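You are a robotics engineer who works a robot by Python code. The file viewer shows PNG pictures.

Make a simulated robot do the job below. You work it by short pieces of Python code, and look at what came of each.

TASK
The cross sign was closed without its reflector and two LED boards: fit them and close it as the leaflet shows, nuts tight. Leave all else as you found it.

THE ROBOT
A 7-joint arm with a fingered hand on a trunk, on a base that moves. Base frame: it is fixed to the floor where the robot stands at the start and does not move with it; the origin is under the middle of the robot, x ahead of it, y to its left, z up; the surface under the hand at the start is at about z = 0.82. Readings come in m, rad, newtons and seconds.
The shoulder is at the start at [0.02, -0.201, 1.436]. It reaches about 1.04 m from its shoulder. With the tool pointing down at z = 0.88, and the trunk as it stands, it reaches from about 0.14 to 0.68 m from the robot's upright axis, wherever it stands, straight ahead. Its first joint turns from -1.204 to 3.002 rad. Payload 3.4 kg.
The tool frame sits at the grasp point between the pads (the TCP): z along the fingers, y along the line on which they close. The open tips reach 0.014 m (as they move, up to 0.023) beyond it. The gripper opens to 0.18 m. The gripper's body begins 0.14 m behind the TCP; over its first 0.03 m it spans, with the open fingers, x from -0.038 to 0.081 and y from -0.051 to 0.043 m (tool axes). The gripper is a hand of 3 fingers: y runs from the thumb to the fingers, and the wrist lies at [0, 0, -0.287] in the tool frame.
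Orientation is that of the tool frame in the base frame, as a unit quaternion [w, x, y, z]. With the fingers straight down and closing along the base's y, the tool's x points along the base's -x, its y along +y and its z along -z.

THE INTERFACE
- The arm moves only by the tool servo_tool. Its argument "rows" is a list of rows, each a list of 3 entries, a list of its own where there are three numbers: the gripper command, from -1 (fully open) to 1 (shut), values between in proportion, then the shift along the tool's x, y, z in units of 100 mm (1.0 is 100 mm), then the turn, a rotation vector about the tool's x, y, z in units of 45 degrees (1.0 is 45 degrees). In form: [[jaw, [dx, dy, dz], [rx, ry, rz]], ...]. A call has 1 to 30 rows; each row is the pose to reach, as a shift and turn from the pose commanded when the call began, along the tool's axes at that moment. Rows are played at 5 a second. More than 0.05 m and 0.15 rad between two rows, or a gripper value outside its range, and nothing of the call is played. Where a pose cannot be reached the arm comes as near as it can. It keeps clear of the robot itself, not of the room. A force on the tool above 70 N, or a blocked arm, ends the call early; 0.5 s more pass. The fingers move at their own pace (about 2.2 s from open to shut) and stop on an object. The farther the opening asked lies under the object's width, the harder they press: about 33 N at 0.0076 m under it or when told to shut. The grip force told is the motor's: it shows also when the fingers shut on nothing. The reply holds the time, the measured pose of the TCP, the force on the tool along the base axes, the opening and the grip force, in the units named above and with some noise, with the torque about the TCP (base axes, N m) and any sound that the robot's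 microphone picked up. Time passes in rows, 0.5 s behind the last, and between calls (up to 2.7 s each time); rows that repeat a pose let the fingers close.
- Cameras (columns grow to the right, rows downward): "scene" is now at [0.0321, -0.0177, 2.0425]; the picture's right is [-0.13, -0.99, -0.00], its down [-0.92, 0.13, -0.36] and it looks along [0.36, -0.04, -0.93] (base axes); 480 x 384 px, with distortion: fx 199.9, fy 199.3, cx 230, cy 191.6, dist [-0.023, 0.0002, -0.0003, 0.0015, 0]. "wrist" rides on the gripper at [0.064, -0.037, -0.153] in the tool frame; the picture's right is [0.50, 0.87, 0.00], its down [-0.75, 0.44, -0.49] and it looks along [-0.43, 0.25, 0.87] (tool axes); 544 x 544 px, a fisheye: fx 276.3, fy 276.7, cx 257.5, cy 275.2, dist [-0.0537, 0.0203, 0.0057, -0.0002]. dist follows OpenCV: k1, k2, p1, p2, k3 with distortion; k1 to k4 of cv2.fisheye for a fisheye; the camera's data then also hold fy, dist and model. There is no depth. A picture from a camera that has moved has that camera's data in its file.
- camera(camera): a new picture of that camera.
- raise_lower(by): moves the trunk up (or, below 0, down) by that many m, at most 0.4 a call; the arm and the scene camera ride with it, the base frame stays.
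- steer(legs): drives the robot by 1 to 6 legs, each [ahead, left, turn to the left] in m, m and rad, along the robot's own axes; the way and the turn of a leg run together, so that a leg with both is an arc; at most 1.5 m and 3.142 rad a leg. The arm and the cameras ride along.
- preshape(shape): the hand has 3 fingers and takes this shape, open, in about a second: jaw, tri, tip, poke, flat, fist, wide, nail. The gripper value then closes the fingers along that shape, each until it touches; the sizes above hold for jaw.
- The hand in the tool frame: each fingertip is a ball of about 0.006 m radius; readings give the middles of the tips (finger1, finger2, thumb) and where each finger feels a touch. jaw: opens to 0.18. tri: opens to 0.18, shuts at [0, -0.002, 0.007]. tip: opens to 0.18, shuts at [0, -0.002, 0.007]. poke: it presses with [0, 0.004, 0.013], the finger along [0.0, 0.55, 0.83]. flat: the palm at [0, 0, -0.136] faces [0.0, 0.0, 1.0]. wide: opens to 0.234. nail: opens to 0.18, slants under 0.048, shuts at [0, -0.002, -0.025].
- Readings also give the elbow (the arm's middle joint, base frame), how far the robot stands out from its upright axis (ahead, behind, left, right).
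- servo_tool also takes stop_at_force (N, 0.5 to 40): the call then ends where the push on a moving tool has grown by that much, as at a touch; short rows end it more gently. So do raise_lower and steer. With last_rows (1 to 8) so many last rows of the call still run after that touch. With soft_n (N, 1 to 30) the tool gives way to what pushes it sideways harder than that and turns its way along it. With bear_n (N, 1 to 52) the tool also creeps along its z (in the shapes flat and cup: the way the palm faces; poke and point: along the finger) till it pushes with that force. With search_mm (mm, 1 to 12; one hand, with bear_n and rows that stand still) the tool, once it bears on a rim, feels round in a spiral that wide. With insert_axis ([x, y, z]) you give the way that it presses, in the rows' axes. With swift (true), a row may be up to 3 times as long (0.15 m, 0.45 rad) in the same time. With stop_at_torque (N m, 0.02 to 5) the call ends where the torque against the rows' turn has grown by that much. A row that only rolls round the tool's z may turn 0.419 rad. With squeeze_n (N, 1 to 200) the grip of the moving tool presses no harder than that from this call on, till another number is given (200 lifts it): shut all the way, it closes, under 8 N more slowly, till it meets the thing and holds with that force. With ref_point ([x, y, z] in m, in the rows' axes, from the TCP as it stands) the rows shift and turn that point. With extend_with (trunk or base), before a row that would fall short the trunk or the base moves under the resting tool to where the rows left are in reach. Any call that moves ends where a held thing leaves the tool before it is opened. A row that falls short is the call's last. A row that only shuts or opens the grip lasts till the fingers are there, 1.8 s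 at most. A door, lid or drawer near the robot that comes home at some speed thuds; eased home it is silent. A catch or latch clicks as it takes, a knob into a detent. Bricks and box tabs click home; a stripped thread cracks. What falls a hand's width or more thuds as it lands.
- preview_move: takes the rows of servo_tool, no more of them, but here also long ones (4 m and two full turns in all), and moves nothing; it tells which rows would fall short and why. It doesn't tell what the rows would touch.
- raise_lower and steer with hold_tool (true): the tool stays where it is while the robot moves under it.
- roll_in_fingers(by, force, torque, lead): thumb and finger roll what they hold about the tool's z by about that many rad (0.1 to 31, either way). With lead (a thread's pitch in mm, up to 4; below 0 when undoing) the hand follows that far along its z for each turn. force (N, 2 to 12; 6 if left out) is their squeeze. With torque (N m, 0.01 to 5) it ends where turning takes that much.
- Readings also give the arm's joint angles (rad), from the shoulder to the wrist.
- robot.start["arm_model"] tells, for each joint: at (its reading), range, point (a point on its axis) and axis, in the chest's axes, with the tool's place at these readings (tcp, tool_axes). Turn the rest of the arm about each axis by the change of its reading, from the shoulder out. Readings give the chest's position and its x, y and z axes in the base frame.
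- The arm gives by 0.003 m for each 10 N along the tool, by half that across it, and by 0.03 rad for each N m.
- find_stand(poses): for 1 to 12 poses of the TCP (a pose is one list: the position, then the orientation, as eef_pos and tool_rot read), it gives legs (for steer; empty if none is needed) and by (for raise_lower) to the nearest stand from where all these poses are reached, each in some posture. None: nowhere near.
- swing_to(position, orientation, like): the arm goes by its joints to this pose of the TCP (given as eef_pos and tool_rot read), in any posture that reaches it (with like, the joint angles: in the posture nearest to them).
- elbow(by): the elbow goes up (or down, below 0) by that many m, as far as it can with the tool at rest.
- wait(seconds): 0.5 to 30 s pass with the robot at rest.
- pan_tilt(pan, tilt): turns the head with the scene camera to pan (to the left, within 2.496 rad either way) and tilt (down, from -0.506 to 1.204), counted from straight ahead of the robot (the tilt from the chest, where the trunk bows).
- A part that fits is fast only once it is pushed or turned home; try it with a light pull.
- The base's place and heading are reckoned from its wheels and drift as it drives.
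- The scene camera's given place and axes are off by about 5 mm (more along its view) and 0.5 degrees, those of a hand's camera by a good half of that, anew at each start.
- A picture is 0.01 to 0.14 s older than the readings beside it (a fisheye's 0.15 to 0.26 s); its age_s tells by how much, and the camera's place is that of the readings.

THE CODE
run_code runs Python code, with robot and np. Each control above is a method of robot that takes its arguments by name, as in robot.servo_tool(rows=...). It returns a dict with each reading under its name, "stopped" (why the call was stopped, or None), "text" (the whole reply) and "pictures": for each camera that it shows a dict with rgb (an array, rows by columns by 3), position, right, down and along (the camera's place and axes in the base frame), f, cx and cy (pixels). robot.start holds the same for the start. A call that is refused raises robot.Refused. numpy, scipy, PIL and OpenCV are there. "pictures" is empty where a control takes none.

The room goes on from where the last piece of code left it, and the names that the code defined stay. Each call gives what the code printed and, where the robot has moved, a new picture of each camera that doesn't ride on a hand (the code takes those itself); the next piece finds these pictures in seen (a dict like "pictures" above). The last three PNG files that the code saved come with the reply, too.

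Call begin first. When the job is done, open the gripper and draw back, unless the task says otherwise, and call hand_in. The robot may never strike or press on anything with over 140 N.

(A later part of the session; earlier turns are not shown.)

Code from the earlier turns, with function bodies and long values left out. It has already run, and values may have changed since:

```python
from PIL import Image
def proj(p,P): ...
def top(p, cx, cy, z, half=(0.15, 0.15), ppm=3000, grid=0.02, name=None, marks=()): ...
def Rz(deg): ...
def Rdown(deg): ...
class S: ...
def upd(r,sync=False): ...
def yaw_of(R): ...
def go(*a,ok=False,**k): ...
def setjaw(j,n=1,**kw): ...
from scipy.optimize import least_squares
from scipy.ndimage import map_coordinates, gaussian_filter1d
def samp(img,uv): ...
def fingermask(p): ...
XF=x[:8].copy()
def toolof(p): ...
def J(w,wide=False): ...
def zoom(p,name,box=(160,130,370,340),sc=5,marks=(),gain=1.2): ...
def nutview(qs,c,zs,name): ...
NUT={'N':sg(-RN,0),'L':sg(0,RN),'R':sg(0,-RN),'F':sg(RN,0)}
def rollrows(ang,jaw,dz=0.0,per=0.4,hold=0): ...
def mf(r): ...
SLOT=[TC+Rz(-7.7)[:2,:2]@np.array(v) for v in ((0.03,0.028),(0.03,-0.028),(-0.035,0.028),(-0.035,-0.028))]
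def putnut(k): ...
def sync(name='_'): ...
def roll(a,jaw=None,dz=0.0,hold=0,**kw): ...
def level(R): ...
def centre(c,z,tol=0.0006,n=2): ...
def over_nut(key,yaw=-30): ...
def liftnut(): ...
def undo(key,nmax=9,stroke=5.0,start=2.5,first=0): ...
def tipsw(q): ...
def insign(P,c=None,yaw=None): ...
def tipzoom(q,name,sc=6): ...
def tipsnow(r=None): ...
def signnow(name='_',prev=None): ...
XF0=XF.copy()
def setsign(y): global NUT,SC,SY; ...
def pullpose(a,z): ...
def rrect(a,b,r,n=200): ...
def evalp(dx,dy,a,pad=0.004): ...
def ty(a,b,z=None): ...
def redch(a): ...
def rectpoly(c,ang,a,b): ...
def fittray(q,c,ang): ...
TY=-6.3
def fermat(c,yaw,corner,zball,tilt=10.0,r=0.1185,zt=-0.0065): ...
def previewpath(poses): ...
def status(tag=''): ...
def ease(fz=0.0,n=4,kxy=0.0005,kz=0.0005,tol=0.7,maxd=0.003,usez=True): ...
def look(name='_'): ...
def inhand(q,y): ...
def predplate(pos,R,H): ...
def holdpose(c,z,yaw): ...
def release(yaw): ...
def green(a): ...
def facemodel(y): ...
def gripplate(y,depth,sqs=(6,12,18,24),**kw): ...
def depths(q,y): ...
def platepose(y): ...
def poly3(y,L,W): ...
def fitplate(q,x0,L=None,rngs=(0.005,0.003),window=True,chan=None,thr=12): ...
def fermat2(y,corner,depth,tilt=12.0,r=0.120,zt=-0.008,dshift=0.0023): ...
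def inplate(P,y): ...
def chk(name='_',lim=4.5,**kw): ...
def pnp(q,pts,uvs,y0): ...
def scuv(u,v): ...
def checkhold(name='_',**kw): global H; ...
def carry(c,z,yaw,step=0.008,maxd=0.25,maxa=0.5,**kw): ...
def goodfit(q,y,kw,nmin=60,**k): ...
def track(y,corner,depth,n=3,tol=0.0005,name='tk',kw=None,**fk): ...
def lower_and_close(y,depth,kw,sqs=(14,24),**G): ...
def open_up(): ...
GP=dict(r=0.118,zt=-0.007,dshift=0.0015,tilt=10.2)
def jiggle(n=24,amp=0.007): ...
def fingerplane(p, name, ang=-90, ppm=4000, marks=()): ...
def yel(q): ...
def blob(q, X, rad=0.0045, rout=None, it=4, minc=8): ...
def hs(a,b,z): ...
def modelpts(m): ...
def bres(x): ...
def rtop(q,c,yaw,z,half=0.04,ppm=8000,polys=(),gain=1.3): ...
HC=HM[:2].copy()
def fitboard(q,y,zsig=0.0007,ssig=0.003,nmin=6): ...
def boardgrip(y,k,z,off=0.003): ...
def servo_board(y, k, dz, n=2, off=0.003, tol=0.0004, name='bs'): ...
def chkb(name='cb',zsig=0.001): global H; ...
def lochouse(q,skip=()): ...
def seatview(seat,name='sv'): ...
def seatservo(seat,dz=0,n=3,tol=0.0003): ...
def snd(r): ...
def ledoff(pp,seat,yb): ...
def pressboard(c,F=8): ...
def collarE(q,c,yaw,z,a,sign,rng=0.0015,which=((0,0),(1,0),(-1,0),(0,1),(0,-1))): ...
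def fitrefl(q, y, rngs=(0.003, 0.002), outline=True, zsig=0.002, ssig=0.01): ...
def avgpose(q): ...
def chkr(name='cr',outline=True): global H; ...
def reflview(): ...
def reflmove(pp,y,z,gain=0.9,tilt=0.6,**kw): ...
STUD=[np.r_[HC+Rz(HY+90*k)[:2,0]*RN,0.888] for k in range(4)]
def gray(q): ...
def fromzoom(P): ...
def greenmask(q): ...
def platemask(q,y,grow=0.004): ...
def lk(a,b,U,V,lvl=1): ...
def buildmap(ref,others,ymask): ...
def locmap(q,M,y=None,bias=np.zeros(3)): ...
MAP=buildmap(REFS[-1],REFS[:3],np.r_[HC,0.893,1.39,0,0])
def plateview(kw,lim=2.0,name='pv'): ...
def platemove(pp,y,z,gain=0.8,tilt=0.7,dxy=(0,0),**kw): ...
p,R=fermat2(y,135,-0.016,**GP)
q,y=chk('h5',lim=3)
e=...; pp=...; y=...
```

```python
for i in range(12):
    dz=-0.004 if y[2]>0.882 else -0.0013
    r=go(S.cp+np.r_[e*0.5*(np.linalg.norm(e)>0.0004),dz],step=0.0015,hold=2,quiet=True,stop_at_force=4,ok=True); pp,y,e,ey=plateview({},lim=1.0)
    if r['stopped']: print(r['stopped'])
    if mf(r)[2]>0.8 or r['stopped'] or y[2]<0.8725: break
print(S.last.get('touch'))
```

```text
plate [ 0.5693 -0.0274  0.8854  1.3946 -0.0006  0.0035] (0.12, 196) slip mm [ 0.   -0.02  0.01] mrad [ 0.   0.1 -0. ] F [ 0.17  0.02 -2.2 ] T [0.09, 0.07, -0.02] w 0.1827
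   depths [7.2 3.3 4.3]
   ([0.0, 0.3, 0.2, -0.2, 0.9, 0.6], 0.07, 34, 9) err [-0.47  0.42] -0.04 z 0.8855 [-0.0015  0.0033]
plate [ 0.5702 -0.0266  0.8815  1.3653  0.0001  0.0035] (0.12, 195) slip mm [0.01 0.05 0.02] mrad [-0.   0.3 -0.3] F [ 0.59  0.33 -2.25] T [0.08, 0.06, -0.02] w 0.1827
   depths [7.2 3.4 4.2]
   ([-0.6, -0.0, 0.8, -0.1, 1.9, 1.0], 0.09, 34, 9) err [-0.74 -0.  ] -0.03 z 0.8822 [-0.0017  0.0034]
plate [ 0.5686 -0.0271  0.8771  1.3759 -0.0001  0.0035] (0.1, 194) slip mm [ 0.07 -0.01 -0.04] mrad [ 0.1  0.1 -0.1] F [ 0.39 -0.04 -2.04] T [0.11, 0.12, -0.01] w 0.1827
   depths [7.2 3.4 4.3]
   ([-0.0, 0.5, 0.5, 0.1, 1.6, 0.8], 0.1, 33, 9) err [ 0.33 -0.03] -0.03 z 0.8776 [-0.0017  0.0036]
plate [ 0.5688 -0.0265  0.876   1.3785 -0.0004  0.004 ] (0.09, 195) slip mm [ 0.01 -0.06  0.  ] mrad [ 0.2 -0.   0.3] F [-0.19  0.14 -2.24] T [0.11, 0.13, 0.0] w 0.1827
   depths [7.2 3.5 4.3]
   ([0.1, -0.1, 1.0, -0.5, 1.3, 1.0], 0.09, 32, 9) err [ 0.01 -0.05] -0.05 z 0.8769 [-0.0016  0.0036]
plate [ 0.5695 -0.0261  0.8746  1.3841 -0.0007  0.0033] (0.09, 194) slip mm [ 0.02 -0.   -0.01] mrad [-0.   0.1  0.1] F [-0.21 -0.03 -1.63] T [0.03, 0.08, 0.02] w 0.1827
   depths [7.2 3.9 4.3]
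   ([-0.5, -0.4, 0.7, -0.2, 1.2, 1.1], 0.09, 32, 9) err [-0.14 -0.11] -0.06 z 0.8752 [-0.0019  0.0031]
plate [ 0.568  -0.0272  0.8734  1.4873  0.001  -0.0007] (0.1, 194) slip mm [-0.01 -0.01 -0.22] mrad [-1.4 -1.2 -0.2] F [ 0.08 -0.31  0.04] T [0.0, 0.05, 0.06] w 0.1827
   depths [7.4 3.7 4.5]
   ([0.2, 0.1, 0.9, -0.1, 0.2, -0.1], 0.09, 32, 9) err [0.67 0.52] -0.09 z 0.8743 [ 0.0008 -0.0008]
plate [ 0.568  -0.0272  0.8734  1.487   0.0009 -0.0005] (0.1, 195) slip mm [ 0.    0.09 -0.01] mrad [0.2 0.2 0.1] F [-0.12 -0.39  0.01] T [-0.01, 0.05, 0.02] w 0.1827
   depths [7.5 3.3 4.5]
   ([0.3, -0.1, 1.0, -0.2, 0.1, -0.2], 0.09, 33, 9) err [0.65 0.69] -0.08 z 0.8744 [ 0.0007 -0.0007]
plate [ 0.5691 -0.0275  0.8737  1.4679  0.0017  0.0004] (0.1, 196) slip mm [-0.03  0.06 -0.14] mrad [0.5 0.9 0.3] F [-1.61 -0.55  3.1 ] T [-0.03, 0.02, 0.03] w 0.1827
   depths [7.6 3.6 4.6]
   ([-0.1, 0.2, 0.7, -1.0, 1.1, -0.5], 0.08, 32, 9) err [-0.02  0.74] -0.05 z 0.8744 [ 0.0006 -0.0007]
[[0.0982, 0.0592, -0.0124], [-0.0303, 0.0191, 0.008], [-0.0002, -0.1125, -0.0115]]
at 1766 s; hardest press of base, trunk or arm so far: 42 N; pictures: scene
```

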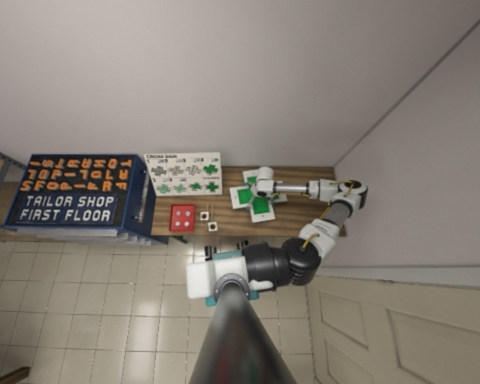

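```python
yf=y.copy()
release(1.39)
q=look('fe'); pp=locmap(q,MAP,yf); f=fitplate(pp,yf); print(pp['fit'],f); FRS=f[0].copy()
zoom(pp,'a.png',box=(0,0,544,544),sc=2,marks=[np.r_[X[:2],0.8893] for X in STUD])
print(NUT,SLOT,XF,XF0)
```

```text
open w 0.234 gf 0.1 F [-0.42  0.21  0.32] T [0.0, 0.02, -0.02] 
    tips [[0.1082, 0.0622, -0.0093], [-0.1065, 0.0619, -0.0101], [-0.0005, -0.1252, -0.0091]] 
    touch None
t=1775 pos [0.526  0.0153 0.888 ] yaw 106.2 z [-0.114  0.127 -0.985] F [-0.2, -0.7, -0.3] T [0.01, 0.02, 0.01] w 0.234 gf 0.1 stop None snd 
t=1776 pos [0.5245 0.0169 0.9285] yaw 106.2 z [-0.114  0.127 -0.985] F [-0.6, 0.8, 0.9] T [0.01, -0.01, 0.01] w 0.234 gf 0.0 stop None snd 
([-0.2, 0.8, 0.6, 1.5, 1.1, -0.7], 0.07, 37, 9) (array([ 0.56983582, -0.02649399,  0.8735381 ,  1.27584415,  0.00009075,  0.00018378]), 0.09, 281)
{'N': array([ 0.42656592, -0.02830752]), 'L': array([0.56418266, 0.11560534]), 'R': array([ 0.57047878, -0.16592426]), 'F': array([ 0.70809553, -0.0220114 ])} [array([0.54548111, 0.46672794]), array([0.53797788, 0.41123288]), array([0.4810672 , 0.47543705]), array([0.47356397, 0.41994199])] [ 0.56733072 -0.02515946  0.87302896  1.28114733  0.33534371  0.1348431   0.24797839  0.09755801] [ 0.61177038 -0.03272526  0.87302896  0.77769506  0.33534371  0.1348431   0.24797839  0.09755801]
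at 1777 s; hardest press of base, trunk or arm so far: 42 N; pictures: scene, a.png
```

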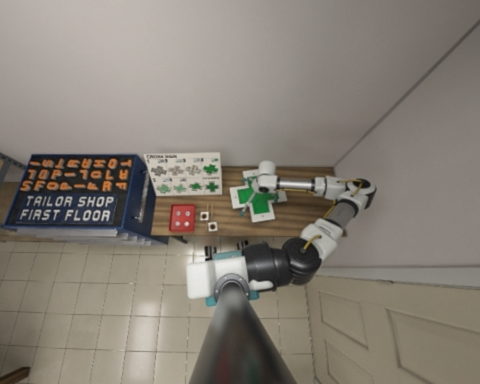

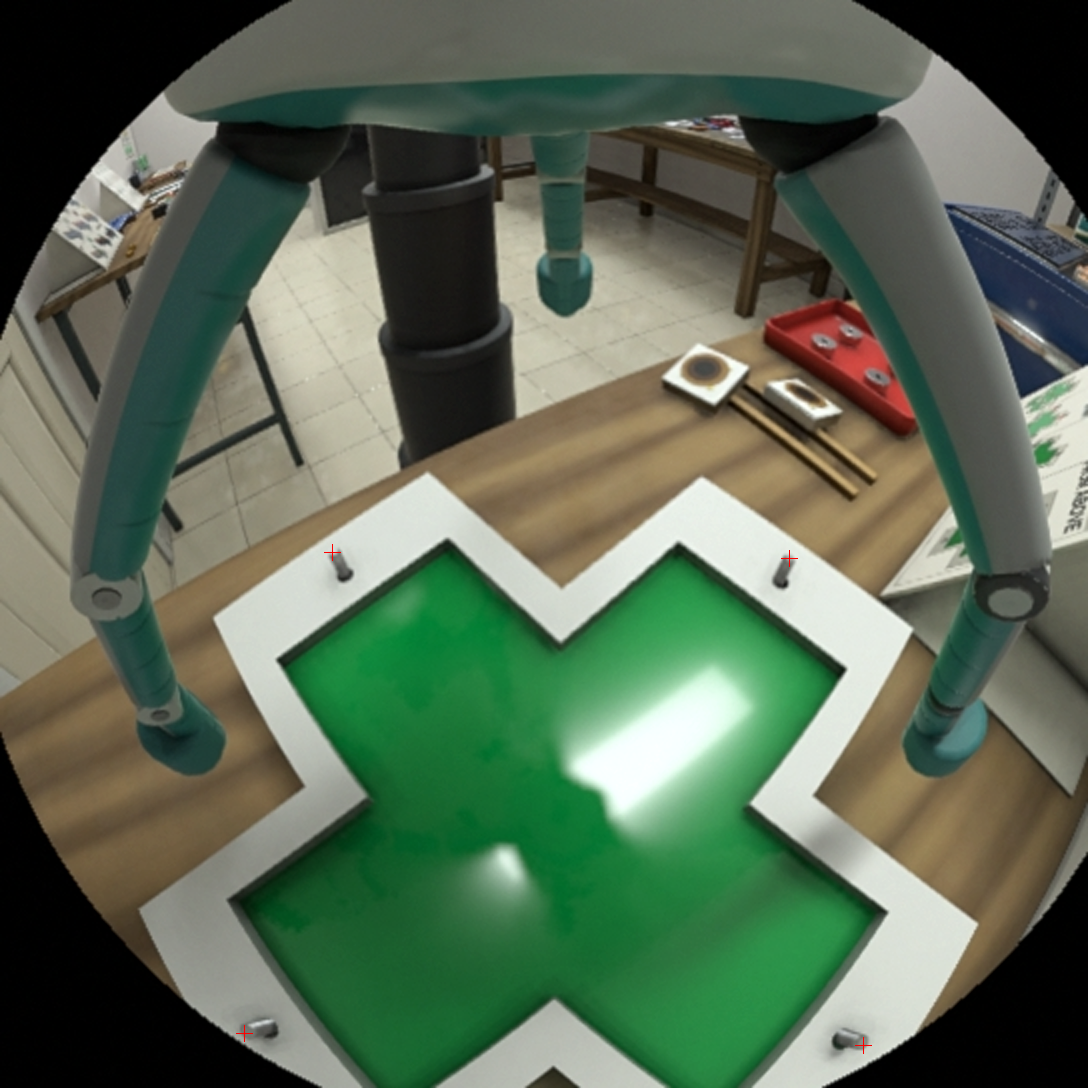

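```python
XF[2]=FRS[2]; setsign(FRS)
STK={'F':STUD[0][:2],'L':STUD[1][:2],'N':STUD[2][:2],'R':STUD[3][:2]}; ZST=0.8893
print({k:np.round((STK[k]-NUT[k])*1000,1).tolist() for k in STK})
go(S.cp+[0,0,0.03],step=0.02,hold=0,quiet=True)
go(np.array([0.50,0.15,0.96]),Rdown(40),step=0.03,rstep=0.1,hold=0,quiet=True)
r=robot.preshape(shape='tip'); S.jaw=-1; upd(r); setjaw(J(0.07),5)
go(np.array([0.49,0.40,0.94]),Rdown(-8),step=0.03,rstep=0.1,hold=0,quiet=True)
go(np.array([0.49,0.44,0.89]),Rdown(-8),step=0.015,hold=2); q=look('nt0')
top(q,0.49,0.40,0.8355,half=(0.12,0.17),ppm=3500,grid=0.02,name='a.png')
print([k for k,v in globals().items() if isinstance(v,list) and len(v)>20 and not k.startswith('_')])
```

```text
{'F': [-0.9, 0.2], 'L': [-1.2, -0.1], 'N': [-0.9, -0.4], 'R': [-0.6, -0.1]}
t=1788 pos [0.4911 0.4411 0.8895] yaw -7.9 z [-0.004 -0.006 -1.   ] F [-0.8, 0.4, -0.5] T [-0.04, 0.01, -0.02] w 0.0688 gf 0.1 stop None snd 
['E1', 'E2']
at 1789 s; hardest press of base, trunk or arm so far: 42 N; pictures: scene, a.png
```

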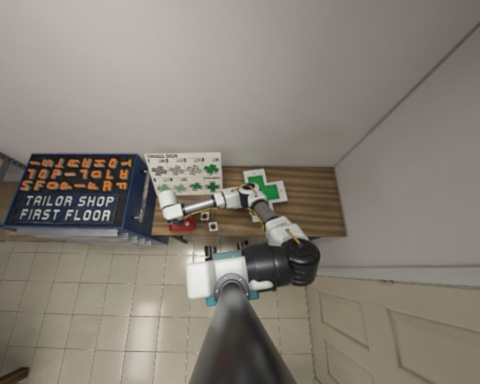

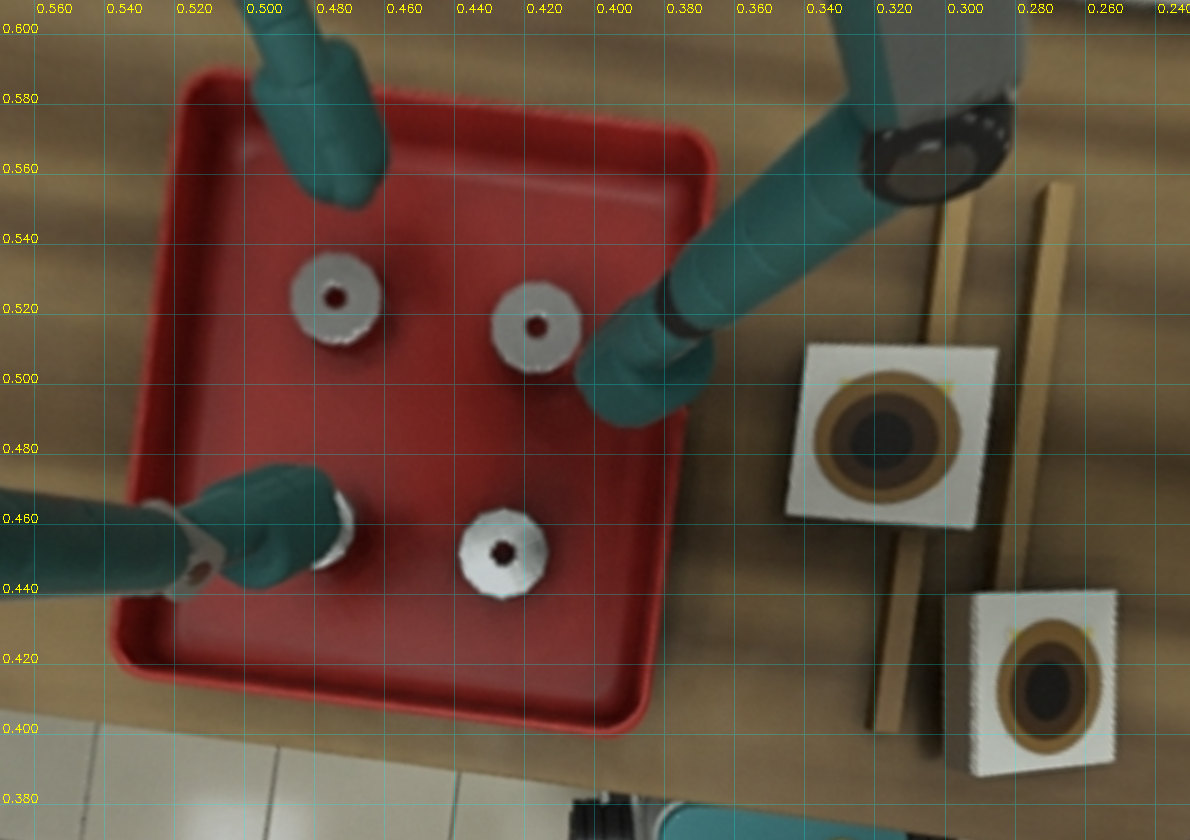

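```python
def circ(q,c,z,r,sign,rng,chan,thr=6,facing=None):
    img=chan(q['rgb'].astype(float)); fm=fingermask(q); ts=np.arange(-rng,rng+1e-9,0.0001); out=[]
    dcam=q['position'][:2]-c[:2]; dcam/=np.linalg.norm(dcam)
    for a in np.arange(0,360,7.5):
        d=Rz(a)[:2,0]
        if facing is not None and d@dcam>facing: continue
        P=np.c_[c[:2]+(r+ts*sign)[:,None]*d,np.full(len(ts),z)]; uv=proj(q,P)
        if samp(fm,uv[len(ts)//2][None]).max()>0: continue
        g=-gaussian_filter1d(samp(img,uv),3.5,order=1,mode='nearest')/0.1; k=g.argmax()
        if k<2 or k>len(ts)-3 or g[k]<thr: continue
        out.append(P[k,:2])
    return np.array(out).reshape(-1,2)
gch=lambda a:a[...,1]
def fitnut(q,c,z,outer=True,rngs=(0.003,0.0015)):
    c=np.array(c[:2],float)
    if outer:
        for rng in (0.005,0.002):
            O=circ(q,c,z,0.0125,1,rng,gch,facing=0.2)
            if len(O)>=8: c=least_squares(lambda c:(np.linalg.norm(O-c,axis=1)-0.0125)*1000,c,loss='cauchy',f_scale=0.4,x_scale=1e-3).x
    co=c.copy(); rb=0.0035
    for rng in rngs:
        B=circ(q,c,z,rb,-1,min(rng,0.003),gch)
        if len(B)<12: return co,None,None,0
        s=least_squares(lambda x:(np.linalg.norm(B-x[:2],axis=1)-x[2])*1000,np.r_[c,rb],loss='cauchy',f_scale=0.2,x_scale=1e-3); c=s.x[:2]; rb=s.x[2]
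    return co,c,round(rb*1000,2),len(B)
NT=[np.array(a) for a in ((0.516,0.4167),(0.5245,0.474),(0.4515,0.426),(0.459,0.482))]
def picknut(k):
    setjaw(J(0.038),3)
    go(np.r_[NT[k],0.89],Rdown(-8),step=0.02,hold=0,quiet=True)
    go(np.r_[NT[k],0.857],step=0.008,hold=2,stop_at_force=3,quiet=True)
    for i in range(2):
        q=look('nt'); f=fitnut(q,NT[k],0.8355); print(f); assert np.linalg.norm(f[0]-NT[k])<0.006; e=f[0]-q['eef'][:2]
        if np.linalg.norm(e)<0.0007: break
        go(S.cp+np.r_[e,0],step=0.003,hold=1,quiet=True)
    r=go(S.cp+[0,0,-0.024],step=0.002,stop_at_force=2,ok=True,hold=1); print(r.get('touch'))
    assert r['stopped'] and r['eef_pos'][2]<0.841
    go(S.cp+[0,0,0.0015],step=0.001,hold=2,quiet=True)
    r=setjaw(1,8,squeeze_n=6); status('closed')
    assert 0.017<r['width']<0.027
    q=look('nt1'); return q
q=picknut(0)
f=fitnut(q,q['eef'][:2],0.8355); print(f,q['eef'])
nutview([q],q['eef'],[0.833,0.8355,0.838],'b.png'); zoom(q,'a.png',box=(200,150,340,290),sc=7)
```

```text
(array([0.51669029, 0.4171385 ]), array([0.51595254, 0.41704295]), np.float64(3.21), 48)
t=1797 pos [0.5167 0.4173 0.8384] yaw -7.9 z [-0.004 -0.004 -1.   ] F [0.2, 0.4, -0.7] T [0.01, -0.01, -0.01] w 0.0376 gf 0.1 stop stopped in row 13: the force on the tool changed by as much as was asked; the commanded pose now lies on the row's line, as far along as the tool got snd 
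None
closed w 0.0212 gf 6.1 F [ 0.02  0.07 -0.11] T [-0.01, 0.01, -0.01] 
    tips [[0.0159, 0.0087, 0.007], [-0.0135, 0.0078, 0.0071], [0.0006, -0.0152, 0.0068]] 
    touch [[0.0119, 0.0066, 0.0065], [-0.0087, 0.0072, 0.0074], [0.001, -0.0117, 0.0074]]
(array([0.51768071, 0.41921069]), array([0.51657101, 0.41892663]), np.float64(3.28), 48) [0.51695503 0.41699877 0.84009397]
at 1801 s; hardest press of base, trunk or arm so far: 42 N; pictures: scene, b.png, a.png
```

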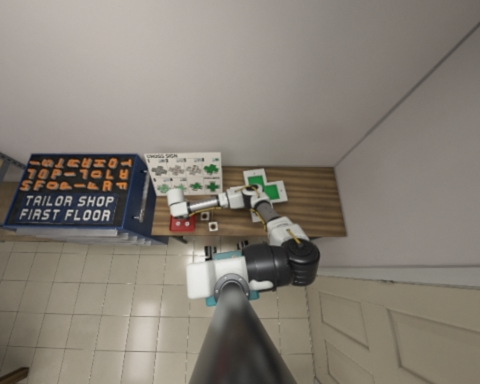

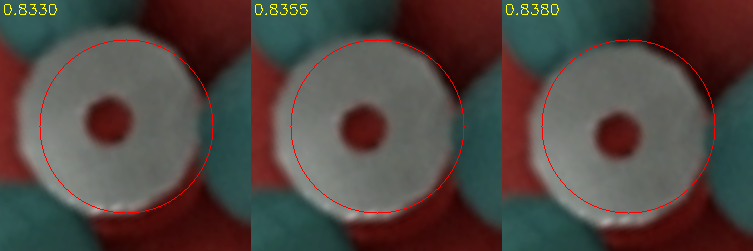

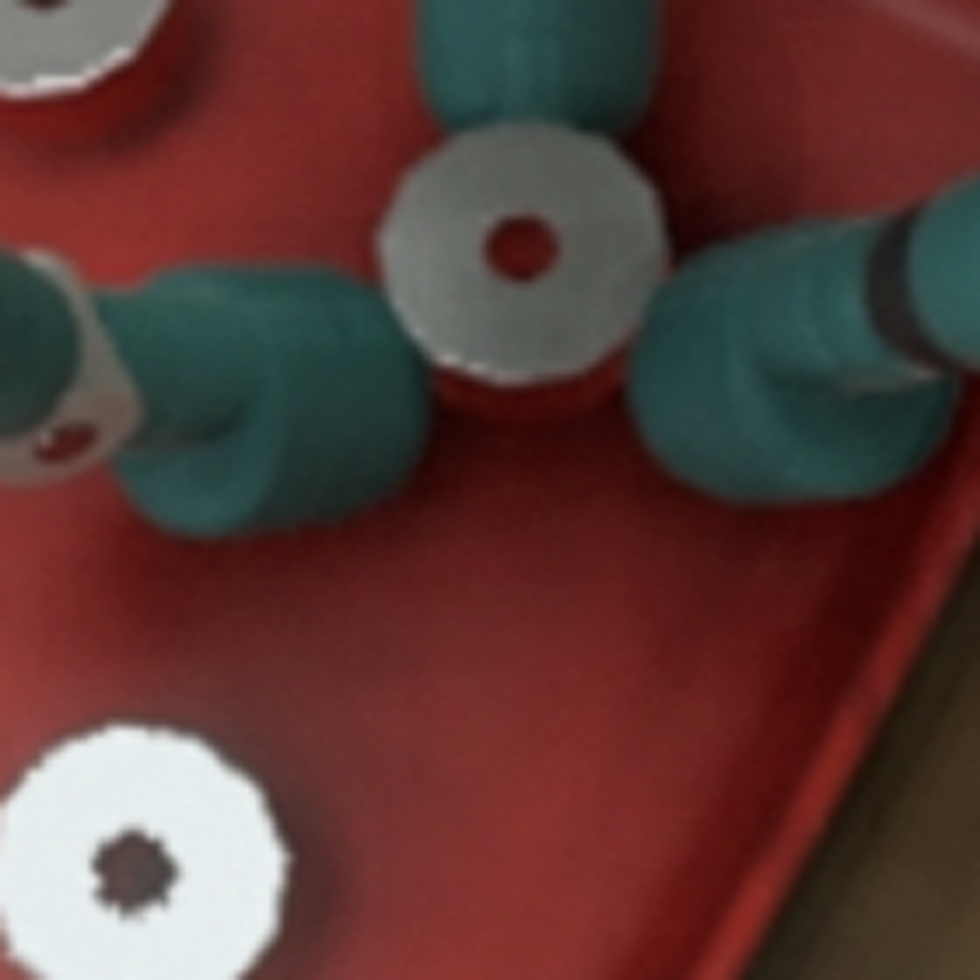

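```python
def nutinhand(q,ztop=0.8365):
    f=fitnut(q,q['eef'][:2],ztop); assert f[1] is not None and 2.6<f[2]<4.0,f
    return q['R'].T@(np.r_[f[1],ztop]-q['eef'])
HN=nutinhand(q); print(HN)
def tostud(key,yaw=-30):
    go(S.cp+[0,0,0.02],step=0.004,quiet=True); go(S.cp+[0,0,0.08],step=0.015,quiet=True)
    assert S.last['width']>0.016
    go([0.52,0.17,0.95],Rdown(yaw),step=0.03,quiet=True)
    R=Rdown(yaw); p=np.r_[STK[key],ZST+0.0125+0.032]-R@HN
    go(p+[-0.02 if key=='F' else 0,0,0.012],R,step=0.03,quiet=True)
    go(p,R,step=0.006,hold=2,stop_at_force=4)
    return sync('ns')
q=tostud('F'); print(q['fit'])
n=q['eef']+q['R']@HN; print(n,fitnut(q,n,n[2],outer=False))
zoom(q,'a.png',box=(200,150,340,290),sc=7,marks=[np.r_[STK['F'],ZST],np.r_[STK['F'],XF[2]],n])
zoom(q,'b.png',box=(0,0,544,544),sc=2)
```

```text
[0.0010095  0.00161583 0.00359119]
t=1811 pos [ 0.7098 -0.0252  0.9373] yaw -30.0 z [ 0.001  0.004 -1.   ] F [-0.2, 0.3, 0.4] T [-0.01, -0.01, -0.01] w 0.0198 gf 6.0 stop None snd 
(array([-0.7,  1.6, -0.4, -1.1, -0.1, -0.1]), 0.11, 201)
[ 0.71011077 -0.02100531  0.93302039] (array([ 0.71011077, -0.02100531]), array([ 0.71028824, -0.02163118]), np.float64(3.17), 48)
at 1811 s; hardest press of base, trunk or arm so far: 42 N; pictures: scene, a.png, b.png
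```

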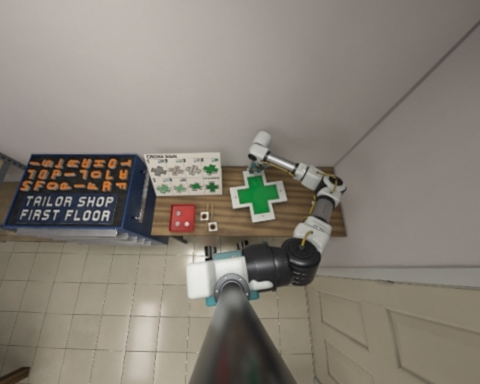

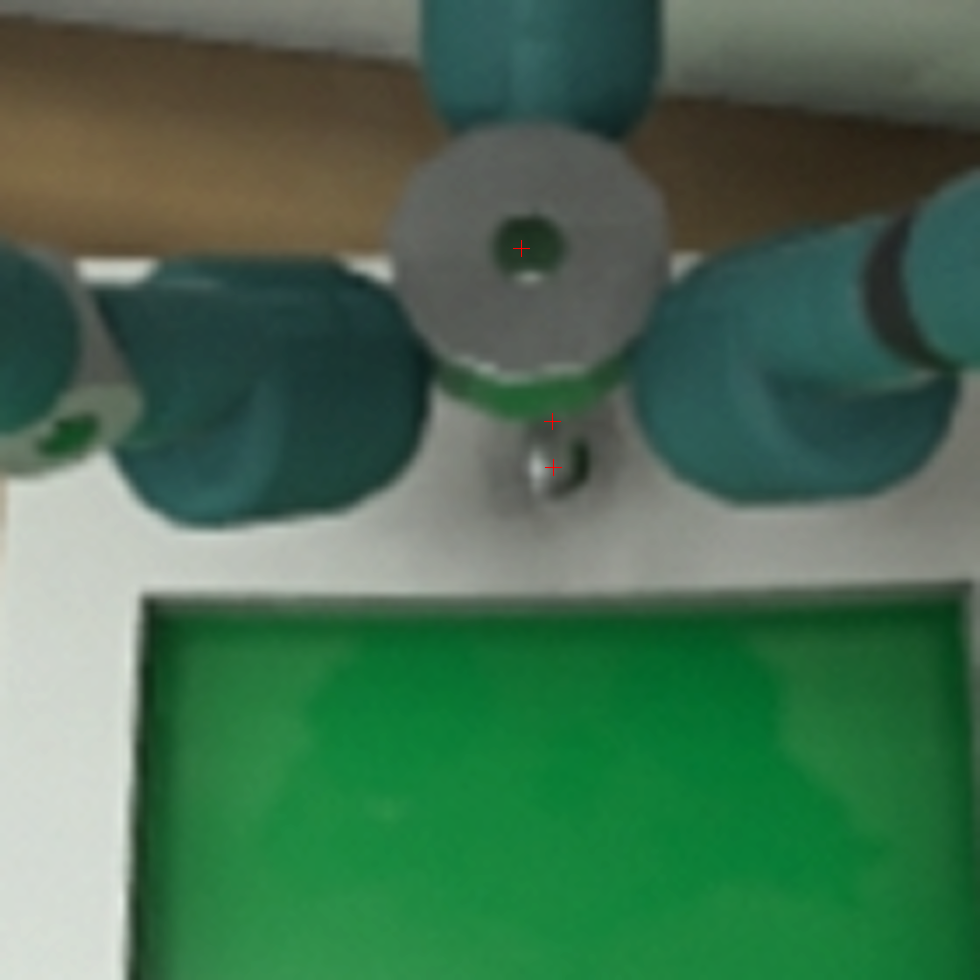

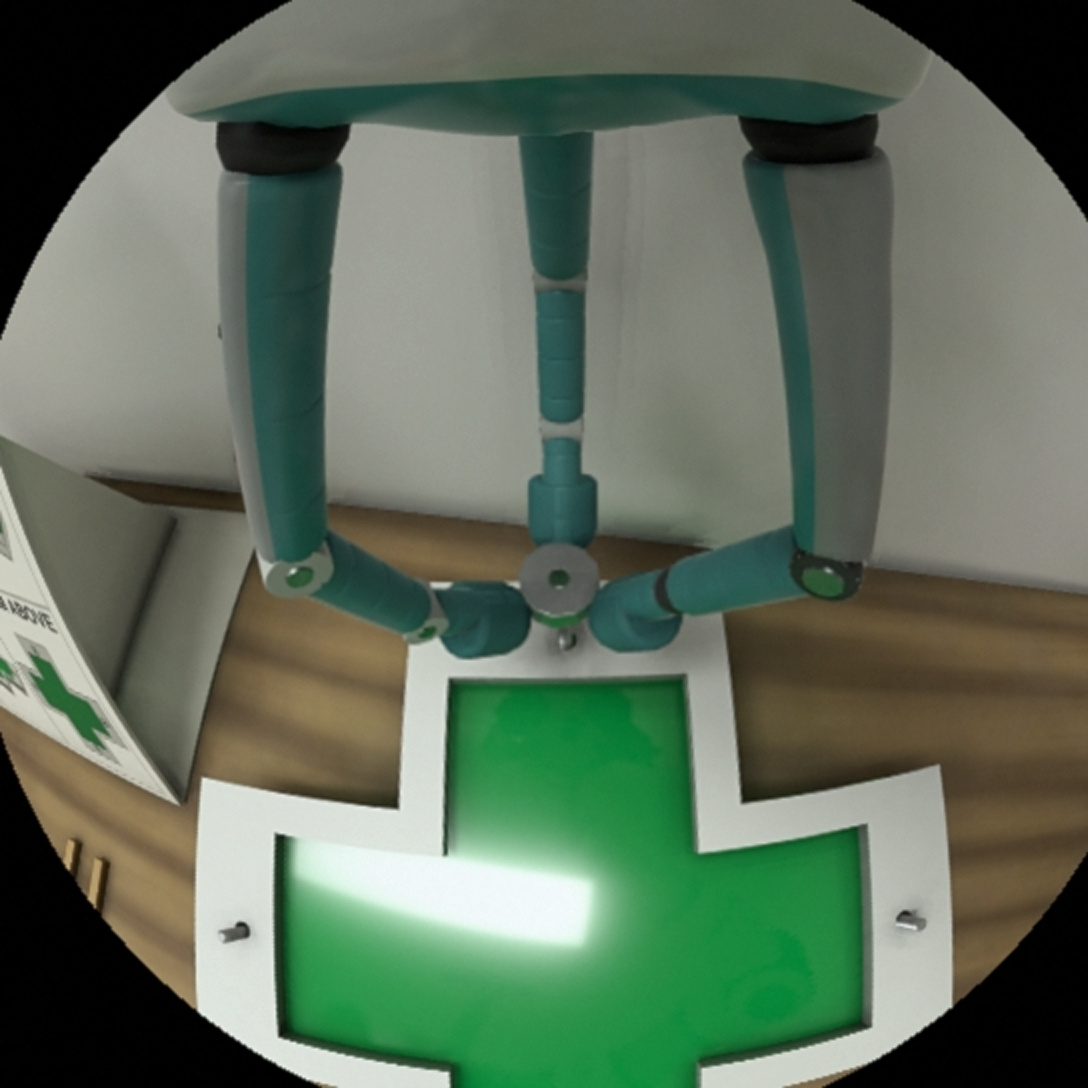

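```python
def nutpos(name='ns'):
    global HN
    cp,cR=S.cp.copy(),S.cR.copy(); q=sync(name); S.cp,S.cR=cp,cR
    n=q['eef']+q['R']@HN; f=fitnut(q,n,n[2],outer=False,rngs=(0.0015,0.001))
    if f[1] is not None and f[3]>30 and np.linalg.norm(f[1]-n[:2])<0.0015: n=np.r_[f[1],n[2]]; HN=q['R'].T@(n-q['eef'])
    else: print('   (bore not refitted)',f[1:])
    return q,n
def nutservo(key,zt,n=5,tol=0.00035):
    for i in range(n+1):
        q,c=nutpos(); e=np.r_[STK[key],zt]-c
        if (np.linalg.norm(e[:2])<tol and abs(e[2])<0.0012) or i==n: break
        assert np.linalg.norm(e[:2])<0.006 and q['fit'][1]<0.3
        go(S.cp+e*[0.75,0.75,1],step=0.004,hold=2,quiet=True,stop_at_force=2.5)
    print('nutservo',i,np.round(e*1000,2),q['fit'][1:],'tilt',np.round(q['R'][:2,2],3)); return q,c
def nutdown(key,zmin=0.887,nmax=16):
    q,c=nutservo(key,ZST+0.0125+0.0025); e=STK[key]-c[:2]
    for i in range(nmax):
        r=go(S.cp+np.r_[e*0.5*(np.linalg.norm(e)>0.0003),-0.0015],step=0.0015,hold=2,quiet=True); q,c=nutpos(); e=STK[key]-c[:2]; F=mf(r)
        print(i,'top',round(c[2],4),'err',np.round(e*1000,2),'F',F,r['width'],snd(r))
        if F[2]>1.2 or c[2]<zmin: break
    return q,c
q,c=nutdown('F')
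zoom(q,'a.png',box=(200,150,340,290),sc=7,marks=[np.r_[STK['F'],ZST]])
```

```text
nutservo 2 [-0.05  0.26 -0.06] (0.13, 165) tilt [0.001 0.003]
0 top 0.9029 err [0.05 0.62] F [-0.18 -0.05 -0.22] 0.0191 []
1 top 0.9015 err [-0.62  0.09] F [-0.37  0.31  0.39] 0.021 []
2 top 0.9009 err [ 0.19 -0.17] F [ 0.03  0.42 -0.13] 0.0213 []
3 top 0.8983 err [ 0.67 -0.56] F [ 0.09  0.07 -0.32] 0.0218 []
4 top 0.8967 err [ 0.28 -0.1 ] F [0.61 0.48 0.  ] 0.022 []
5 top 0.8956 err [-0.53 -0.53] F [-0.25  0.58 -0.43] 0.022 []
6 top 0.8944 err [-0.24  0.06] F [-0.47  1.09  0.46] 0.0218 []
7 top 0.8922 err [-0.03  0.12] F [-0.72  1.97  0.48] 0.0201 []
8 top 0.8905 err [ 0.29 -0.58] F [-1.06  1.23 -0.27] 0.0196 []
9 top 0.89 err [ 0.01 -0.65] F [-2.57  1.85  1.5 ] 0.0196 []
at 1830 s; hardest press of base, trunk or arm so far: 42 N; pictures: scene, a.png
```

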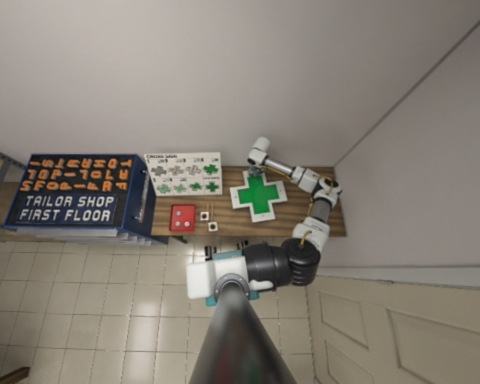

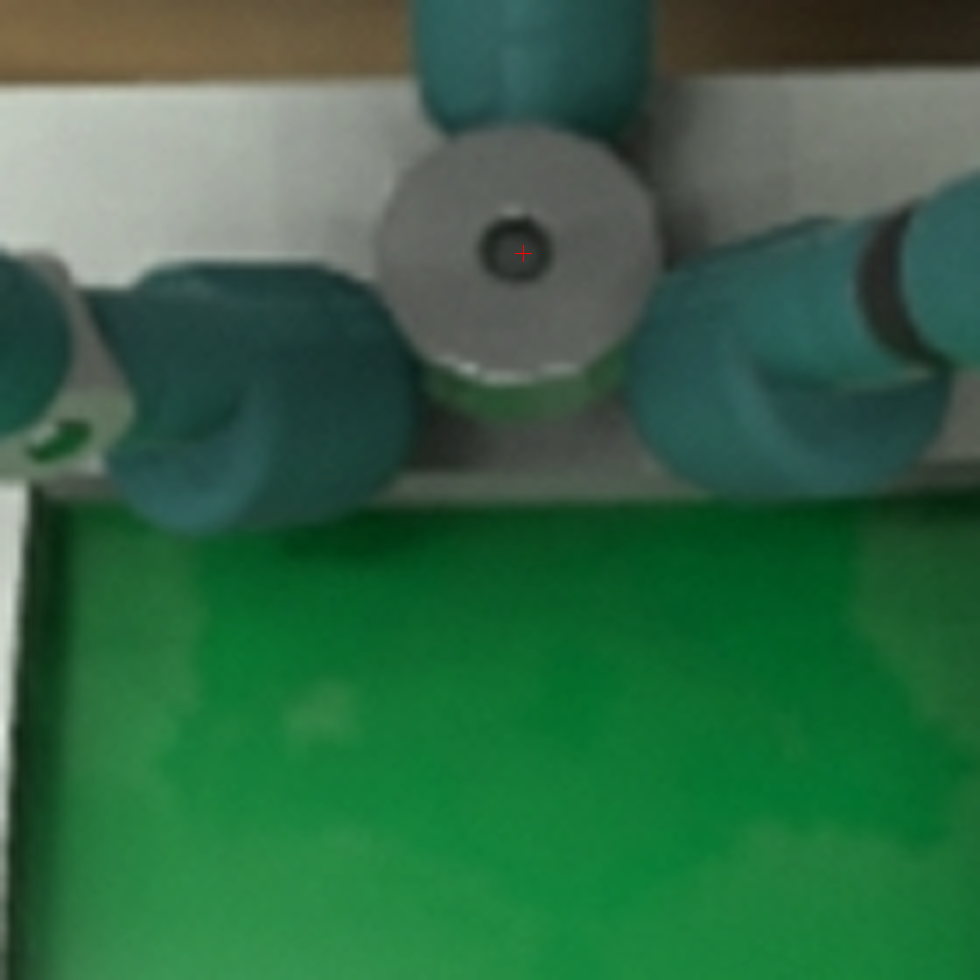

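```python
STK['F']=c[:2].copy()
def nutz(q,key,z0):
    # height of the nut's top from where its outline's centre appears
    z=z0
    for i in range(2):
        f=fitnut(q,STK[key],z,outer=False,rngs=(0.002,0.001))
        if f[1] is None: return None
        d=STK[key]-q['position'][:2]; L=np.linalg.norm(d); d/=L; z=z+((f[1]-STK[key])@d)*(q['position'][2]-z)/L
    return round(z,4)
def stroke(key,z,q7start,ang,sq=6,tq=0.12,extra=0.0004,rewind=True):
    setjaw(J(0.034),2)
    roll(q7start-S.last['joint angles'][6],hold=1,stop_at_force=3)
    q=centre(STK[key],z,tol=0.0007,n=2)
    r=setjaw(1,6,squeeze_n=sq); assert 0.017<r['width']<0.027,r['width']
    q0=r['joint angles'][6]
    r=roll(ang,dz=ang/2/np.pi*0.001+extra,hold=3,stop_at_torque=tq,ok=True)
    print('  turned %.2f'%(r['joint angles'][6]-q0),'stop',r['stopped'],'w',r['width'],'F',mf(r),'T',r['ft_torque'],snd(r),'yaw %.0f'%yaw_of(S.cR))
    return r
print(S.last['joint angles'],yaw_of(S.cR))
```

```text
[0.949, 0.754, -1.326, 1.653, 1.108, -1.412, -0.166] -30.04355841653429
at 1830 s; hardest press of base, trunk or arm so far: 42 N; pictures: none, as the robot has not moved
```

```python
setjaw(1,2,squeeze_n=3); setjaw(J(0.034),3); status('open')
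q=sync('n0'); print('top',nutz(q,'F',0.89),q['eef'])
z=0.8935
for i in range(2):
    r=stroke('F',z,-1.95,3.85); z-=0.0006
    q=sync('n1'); print('top',nutz(q,'F',0.89),q['eef'])
    if r['stopped']: break
zoom(q,'a.png',box=(200,150,340,290),sc=7,marks=[np.r_[STK['F'],ZST]])
```

```text
open w 0.0349 gf 0.0 F [-0.24  0.53  0.67] T [-0.01, -0.01, 0.01] 
    tips [[0.0211, 0.0121, 0.0079], [-0.0198, 0.0113, 0.0074], [-0.0008, -0.023, 0.0073]] 
    touch None
top 0.8899 [ 0.71000634 -0.02576586  0.89244942]
centre 2 [ 0.21  0.12 -0.03] (0.13, 282)
  turned 3.70 stop None w 0.0228 F [ 0.19 -1.02  0.52] T [-0.02, -0.01, 0.0] [] yaw -148
top 0.8912 [ 0.70948792 -0.02274271  0.89262524]
centre 0 [-0.09 -0.11  0.55] (0.13, 276)
  turned 3.70 stop None w 0.0209 F [-1.01 -0.37  0.27] T [0.03, 0.01, 0.01] [] yaw -153
top 0.891 [ 0.70878615 -0.02233232  0.89185336]
at 1854 s; hardest press of base, trunk or arm so far: 42 N; pictures: scene, a.png
```

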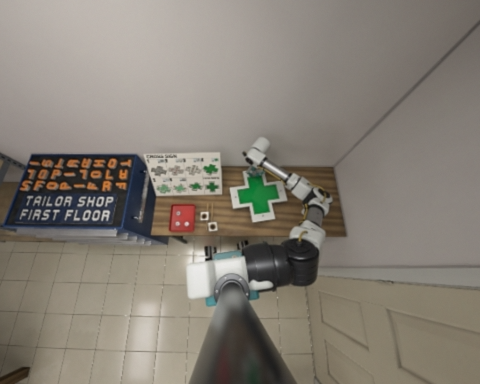

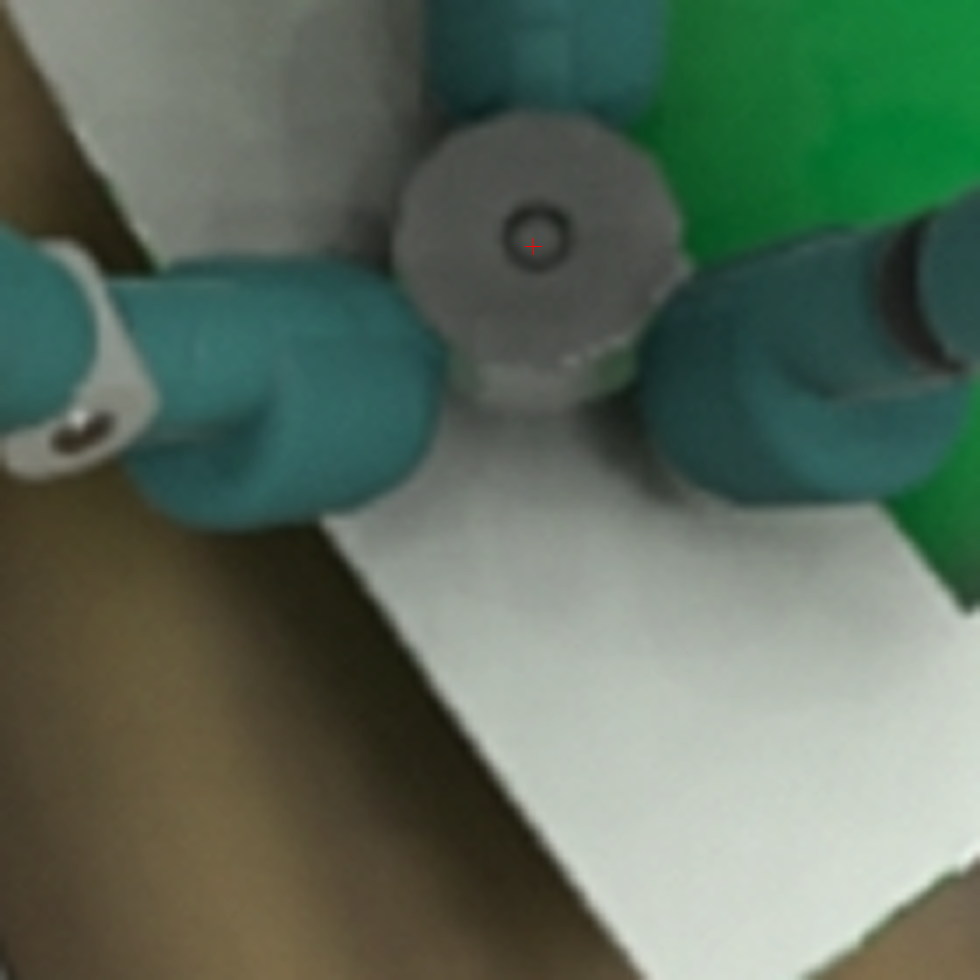

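```python
ims=[zoom(q,None,box=(235,185,295,265),sc=7)]
for i in range(2):
    r=stroke('F',z,-1.95,3.85,extra=0.001); z-=0.0006
    q=sync('n1'); print('top',nutz(q,'F',0.89),q['eef']); ims.append(zoom(q,None,box=(235,185,295,265),sc=7))
    if r['stopped']: break
Image.fromarray(np.hstack(ims)).save('a.png')
```

```text
centre 1 [ 0.12 -0.2   0.3 ] (0.12, 274)
  turned 3.71 stop None w 0.0221 F [-0.85 -0.39  0.4 ] T [0.01, 0.05, 0.03] [] yaw -154
top 0.8905 [ 0.70790476 -0.02204576  0.89093588]
centre 1 [ 0.55  0.1  -0.01] (0.13, 272)
  turned 3.70 stop None w 0.0228 F [0.49 1.09 1.3 ] T [0.02, 0.0, 0.01] [] yaw -153
top 0.8903 [ 0.70909679 -0.02196705  0.8905468 ]
at 1875 s; hardest press of base, trunk or arm so far: 42 N; pictures: scene, a.png
```

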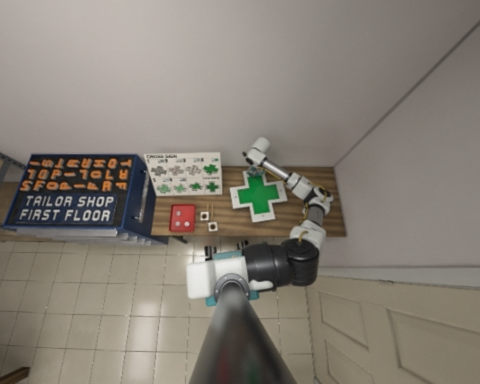

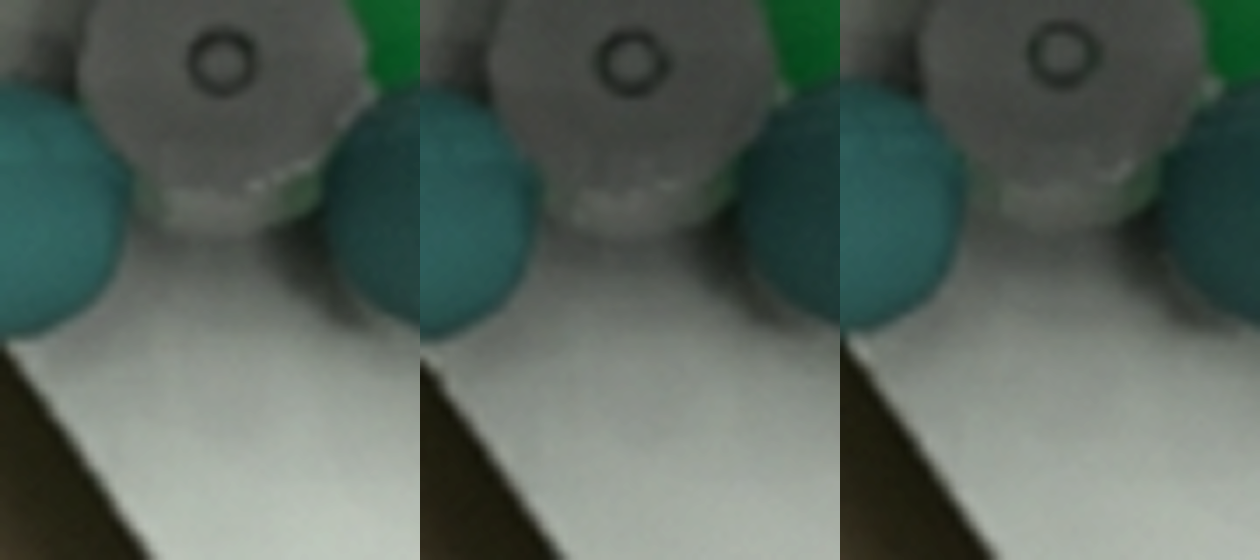

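```python
ims=[]
for i in range(4):
    z=max(z,0.8905)
    r=stroke('F',z,-1.95,3.85,extra=0.0004,tq=0.10); z-=0.0006
    q=sync('n1'); print('top',nutz(q,'F',0.889),q['eef']); ims.append(zoom(q,None,box=(235,215,295,285),sc=7))
    if r['stopped'] or abs(r['ft_torque'][2])>0.07: break
Image.fromarray(np.hstack(ims)).save('a.png')
```

```text
centre 2 [ 0.52 -0.41 -0.75] (0.14, 273)
  turned 3.71 stop None w 0.0222 F [-0.67 -0.49  0.59] T [0.03, -0.03, 0.03] [] yaw -154
top 0.8895 [ 0.7093384  -0.02224054  0.89095893]
centre 0 [-0.1  -0.21 -0.17] (0.14, 271)
  turned 3.71 stop None w 0.0203 F [-0.26  0.05  0.67] T [0.03, 0.02, 0.02] [] yaw -153
top 0.8891 [ 0.70888359 -0.02250281  0.88978978]
centre 2 [-0.16  0.28 -0.02] (0.14, 273)
  turned 3.72 stop stopped in row 13: the torque grew by the amount asked; the commanded pose is now the measured one w 0.0217 F [-1.05  0.44  0.26] T [0.0, -0.03, 0.08] [] yaw -153
top None [ 0.70770593 -0.02251841  0.88957882]
at 1909 s; hardest press of base, trunk or arm so far: 42 N; pictures: scene, a.png
```

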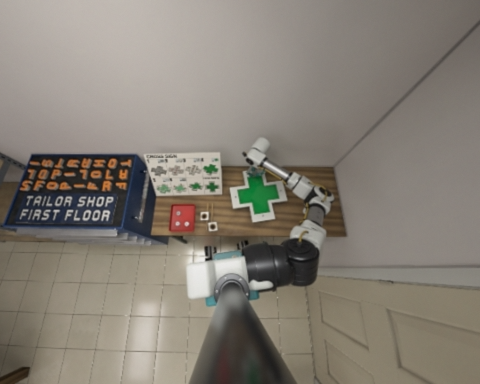

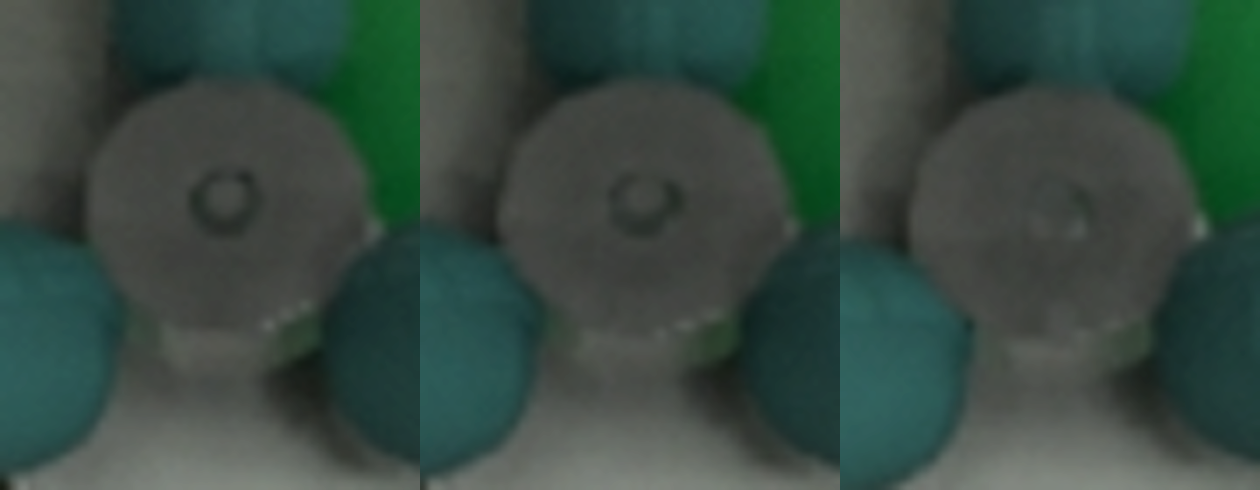

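```python
def tq(n=4):
    T=[];F=[]
    for i in range(n):
        r=robot.servo_tool(rows=[[S.jaw,[0,0,0],[0,0,0]]]); T.append(r['ft_torque'][2]); F.append(r['force'])
        if snd(r): print(snd(r))
    upd(r); return round(float(np.mean(T)),3),np.round(np.mean(F,0),1)
setjaw(J(0.034),2); roll(-0.6-S.last['joint angles'][6],hold=1,stop_at_force=3)
q=centre(STK['F'],0.8902,tol=0.0006,n=2)
setjaw(1,6,squeeze_n=10); print(tq())
ims=[zoom(sync('n2'),None,box=(235,215,295,285),sc=5)]
for i in range(12):
    r=roll(0.06,hold=1); t=tq(3); print(i,round(r['joint angles'][6],3),t,r['width'],snd(r))
    if i%2: 
        cp,cR=S.cp.copy(),S.cR.copy(); ims.append(zoom(sync('n2'),None,box=(235,215,295,285),sc=5)); S.cp,S.cR=cp,cR
    if t[0]>0.16: break
Image.fromarray(np.hstack(ims)).save('a.png')
```

```text
centre 2 [ 0.84 -0.07 -0.22] (0.08, 173)
(0.0, array([-1.4,  0.3,  0.2]))
0 -0.45 (0.047, array([0.3, 2. , 0.4])) 0.021 []
1 -0.398 (0.067, array([ 0.1,  0.1, -0.5])) 0.0213 []
2 -0.342 (0.123, array([ 2.2, -1.1,  0.7])) 0.0213 []
3 -0.278 (0.103, array([ 0.3, -0.8,  0.8])) 0.0212 []
4 -0.222 (0.143, array([ 1.7, -0.9, -0.4])) 0.0212 []
5 -0.169 (0.14, array([ 0.3, -1. ,  0.6])) 0.0218 []
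6 -0.103 (0.14, array([ 2.1, -1. , -0. ])) 0.0221 []
7 -0.044 (0.16, array([-0.3, -1. , -0.1])) 0.0224 []
8 0.014 (0.143, array([-0.7, -2.3,  0.1])) 0.0217 []
9 0.072 (0.17, array([ 0.5, -2.8,  0.2])) 0.0221 []
at 1943 s; hardest press of base, trunk or arm so far: 42 N; pictures: scene, a.png
```

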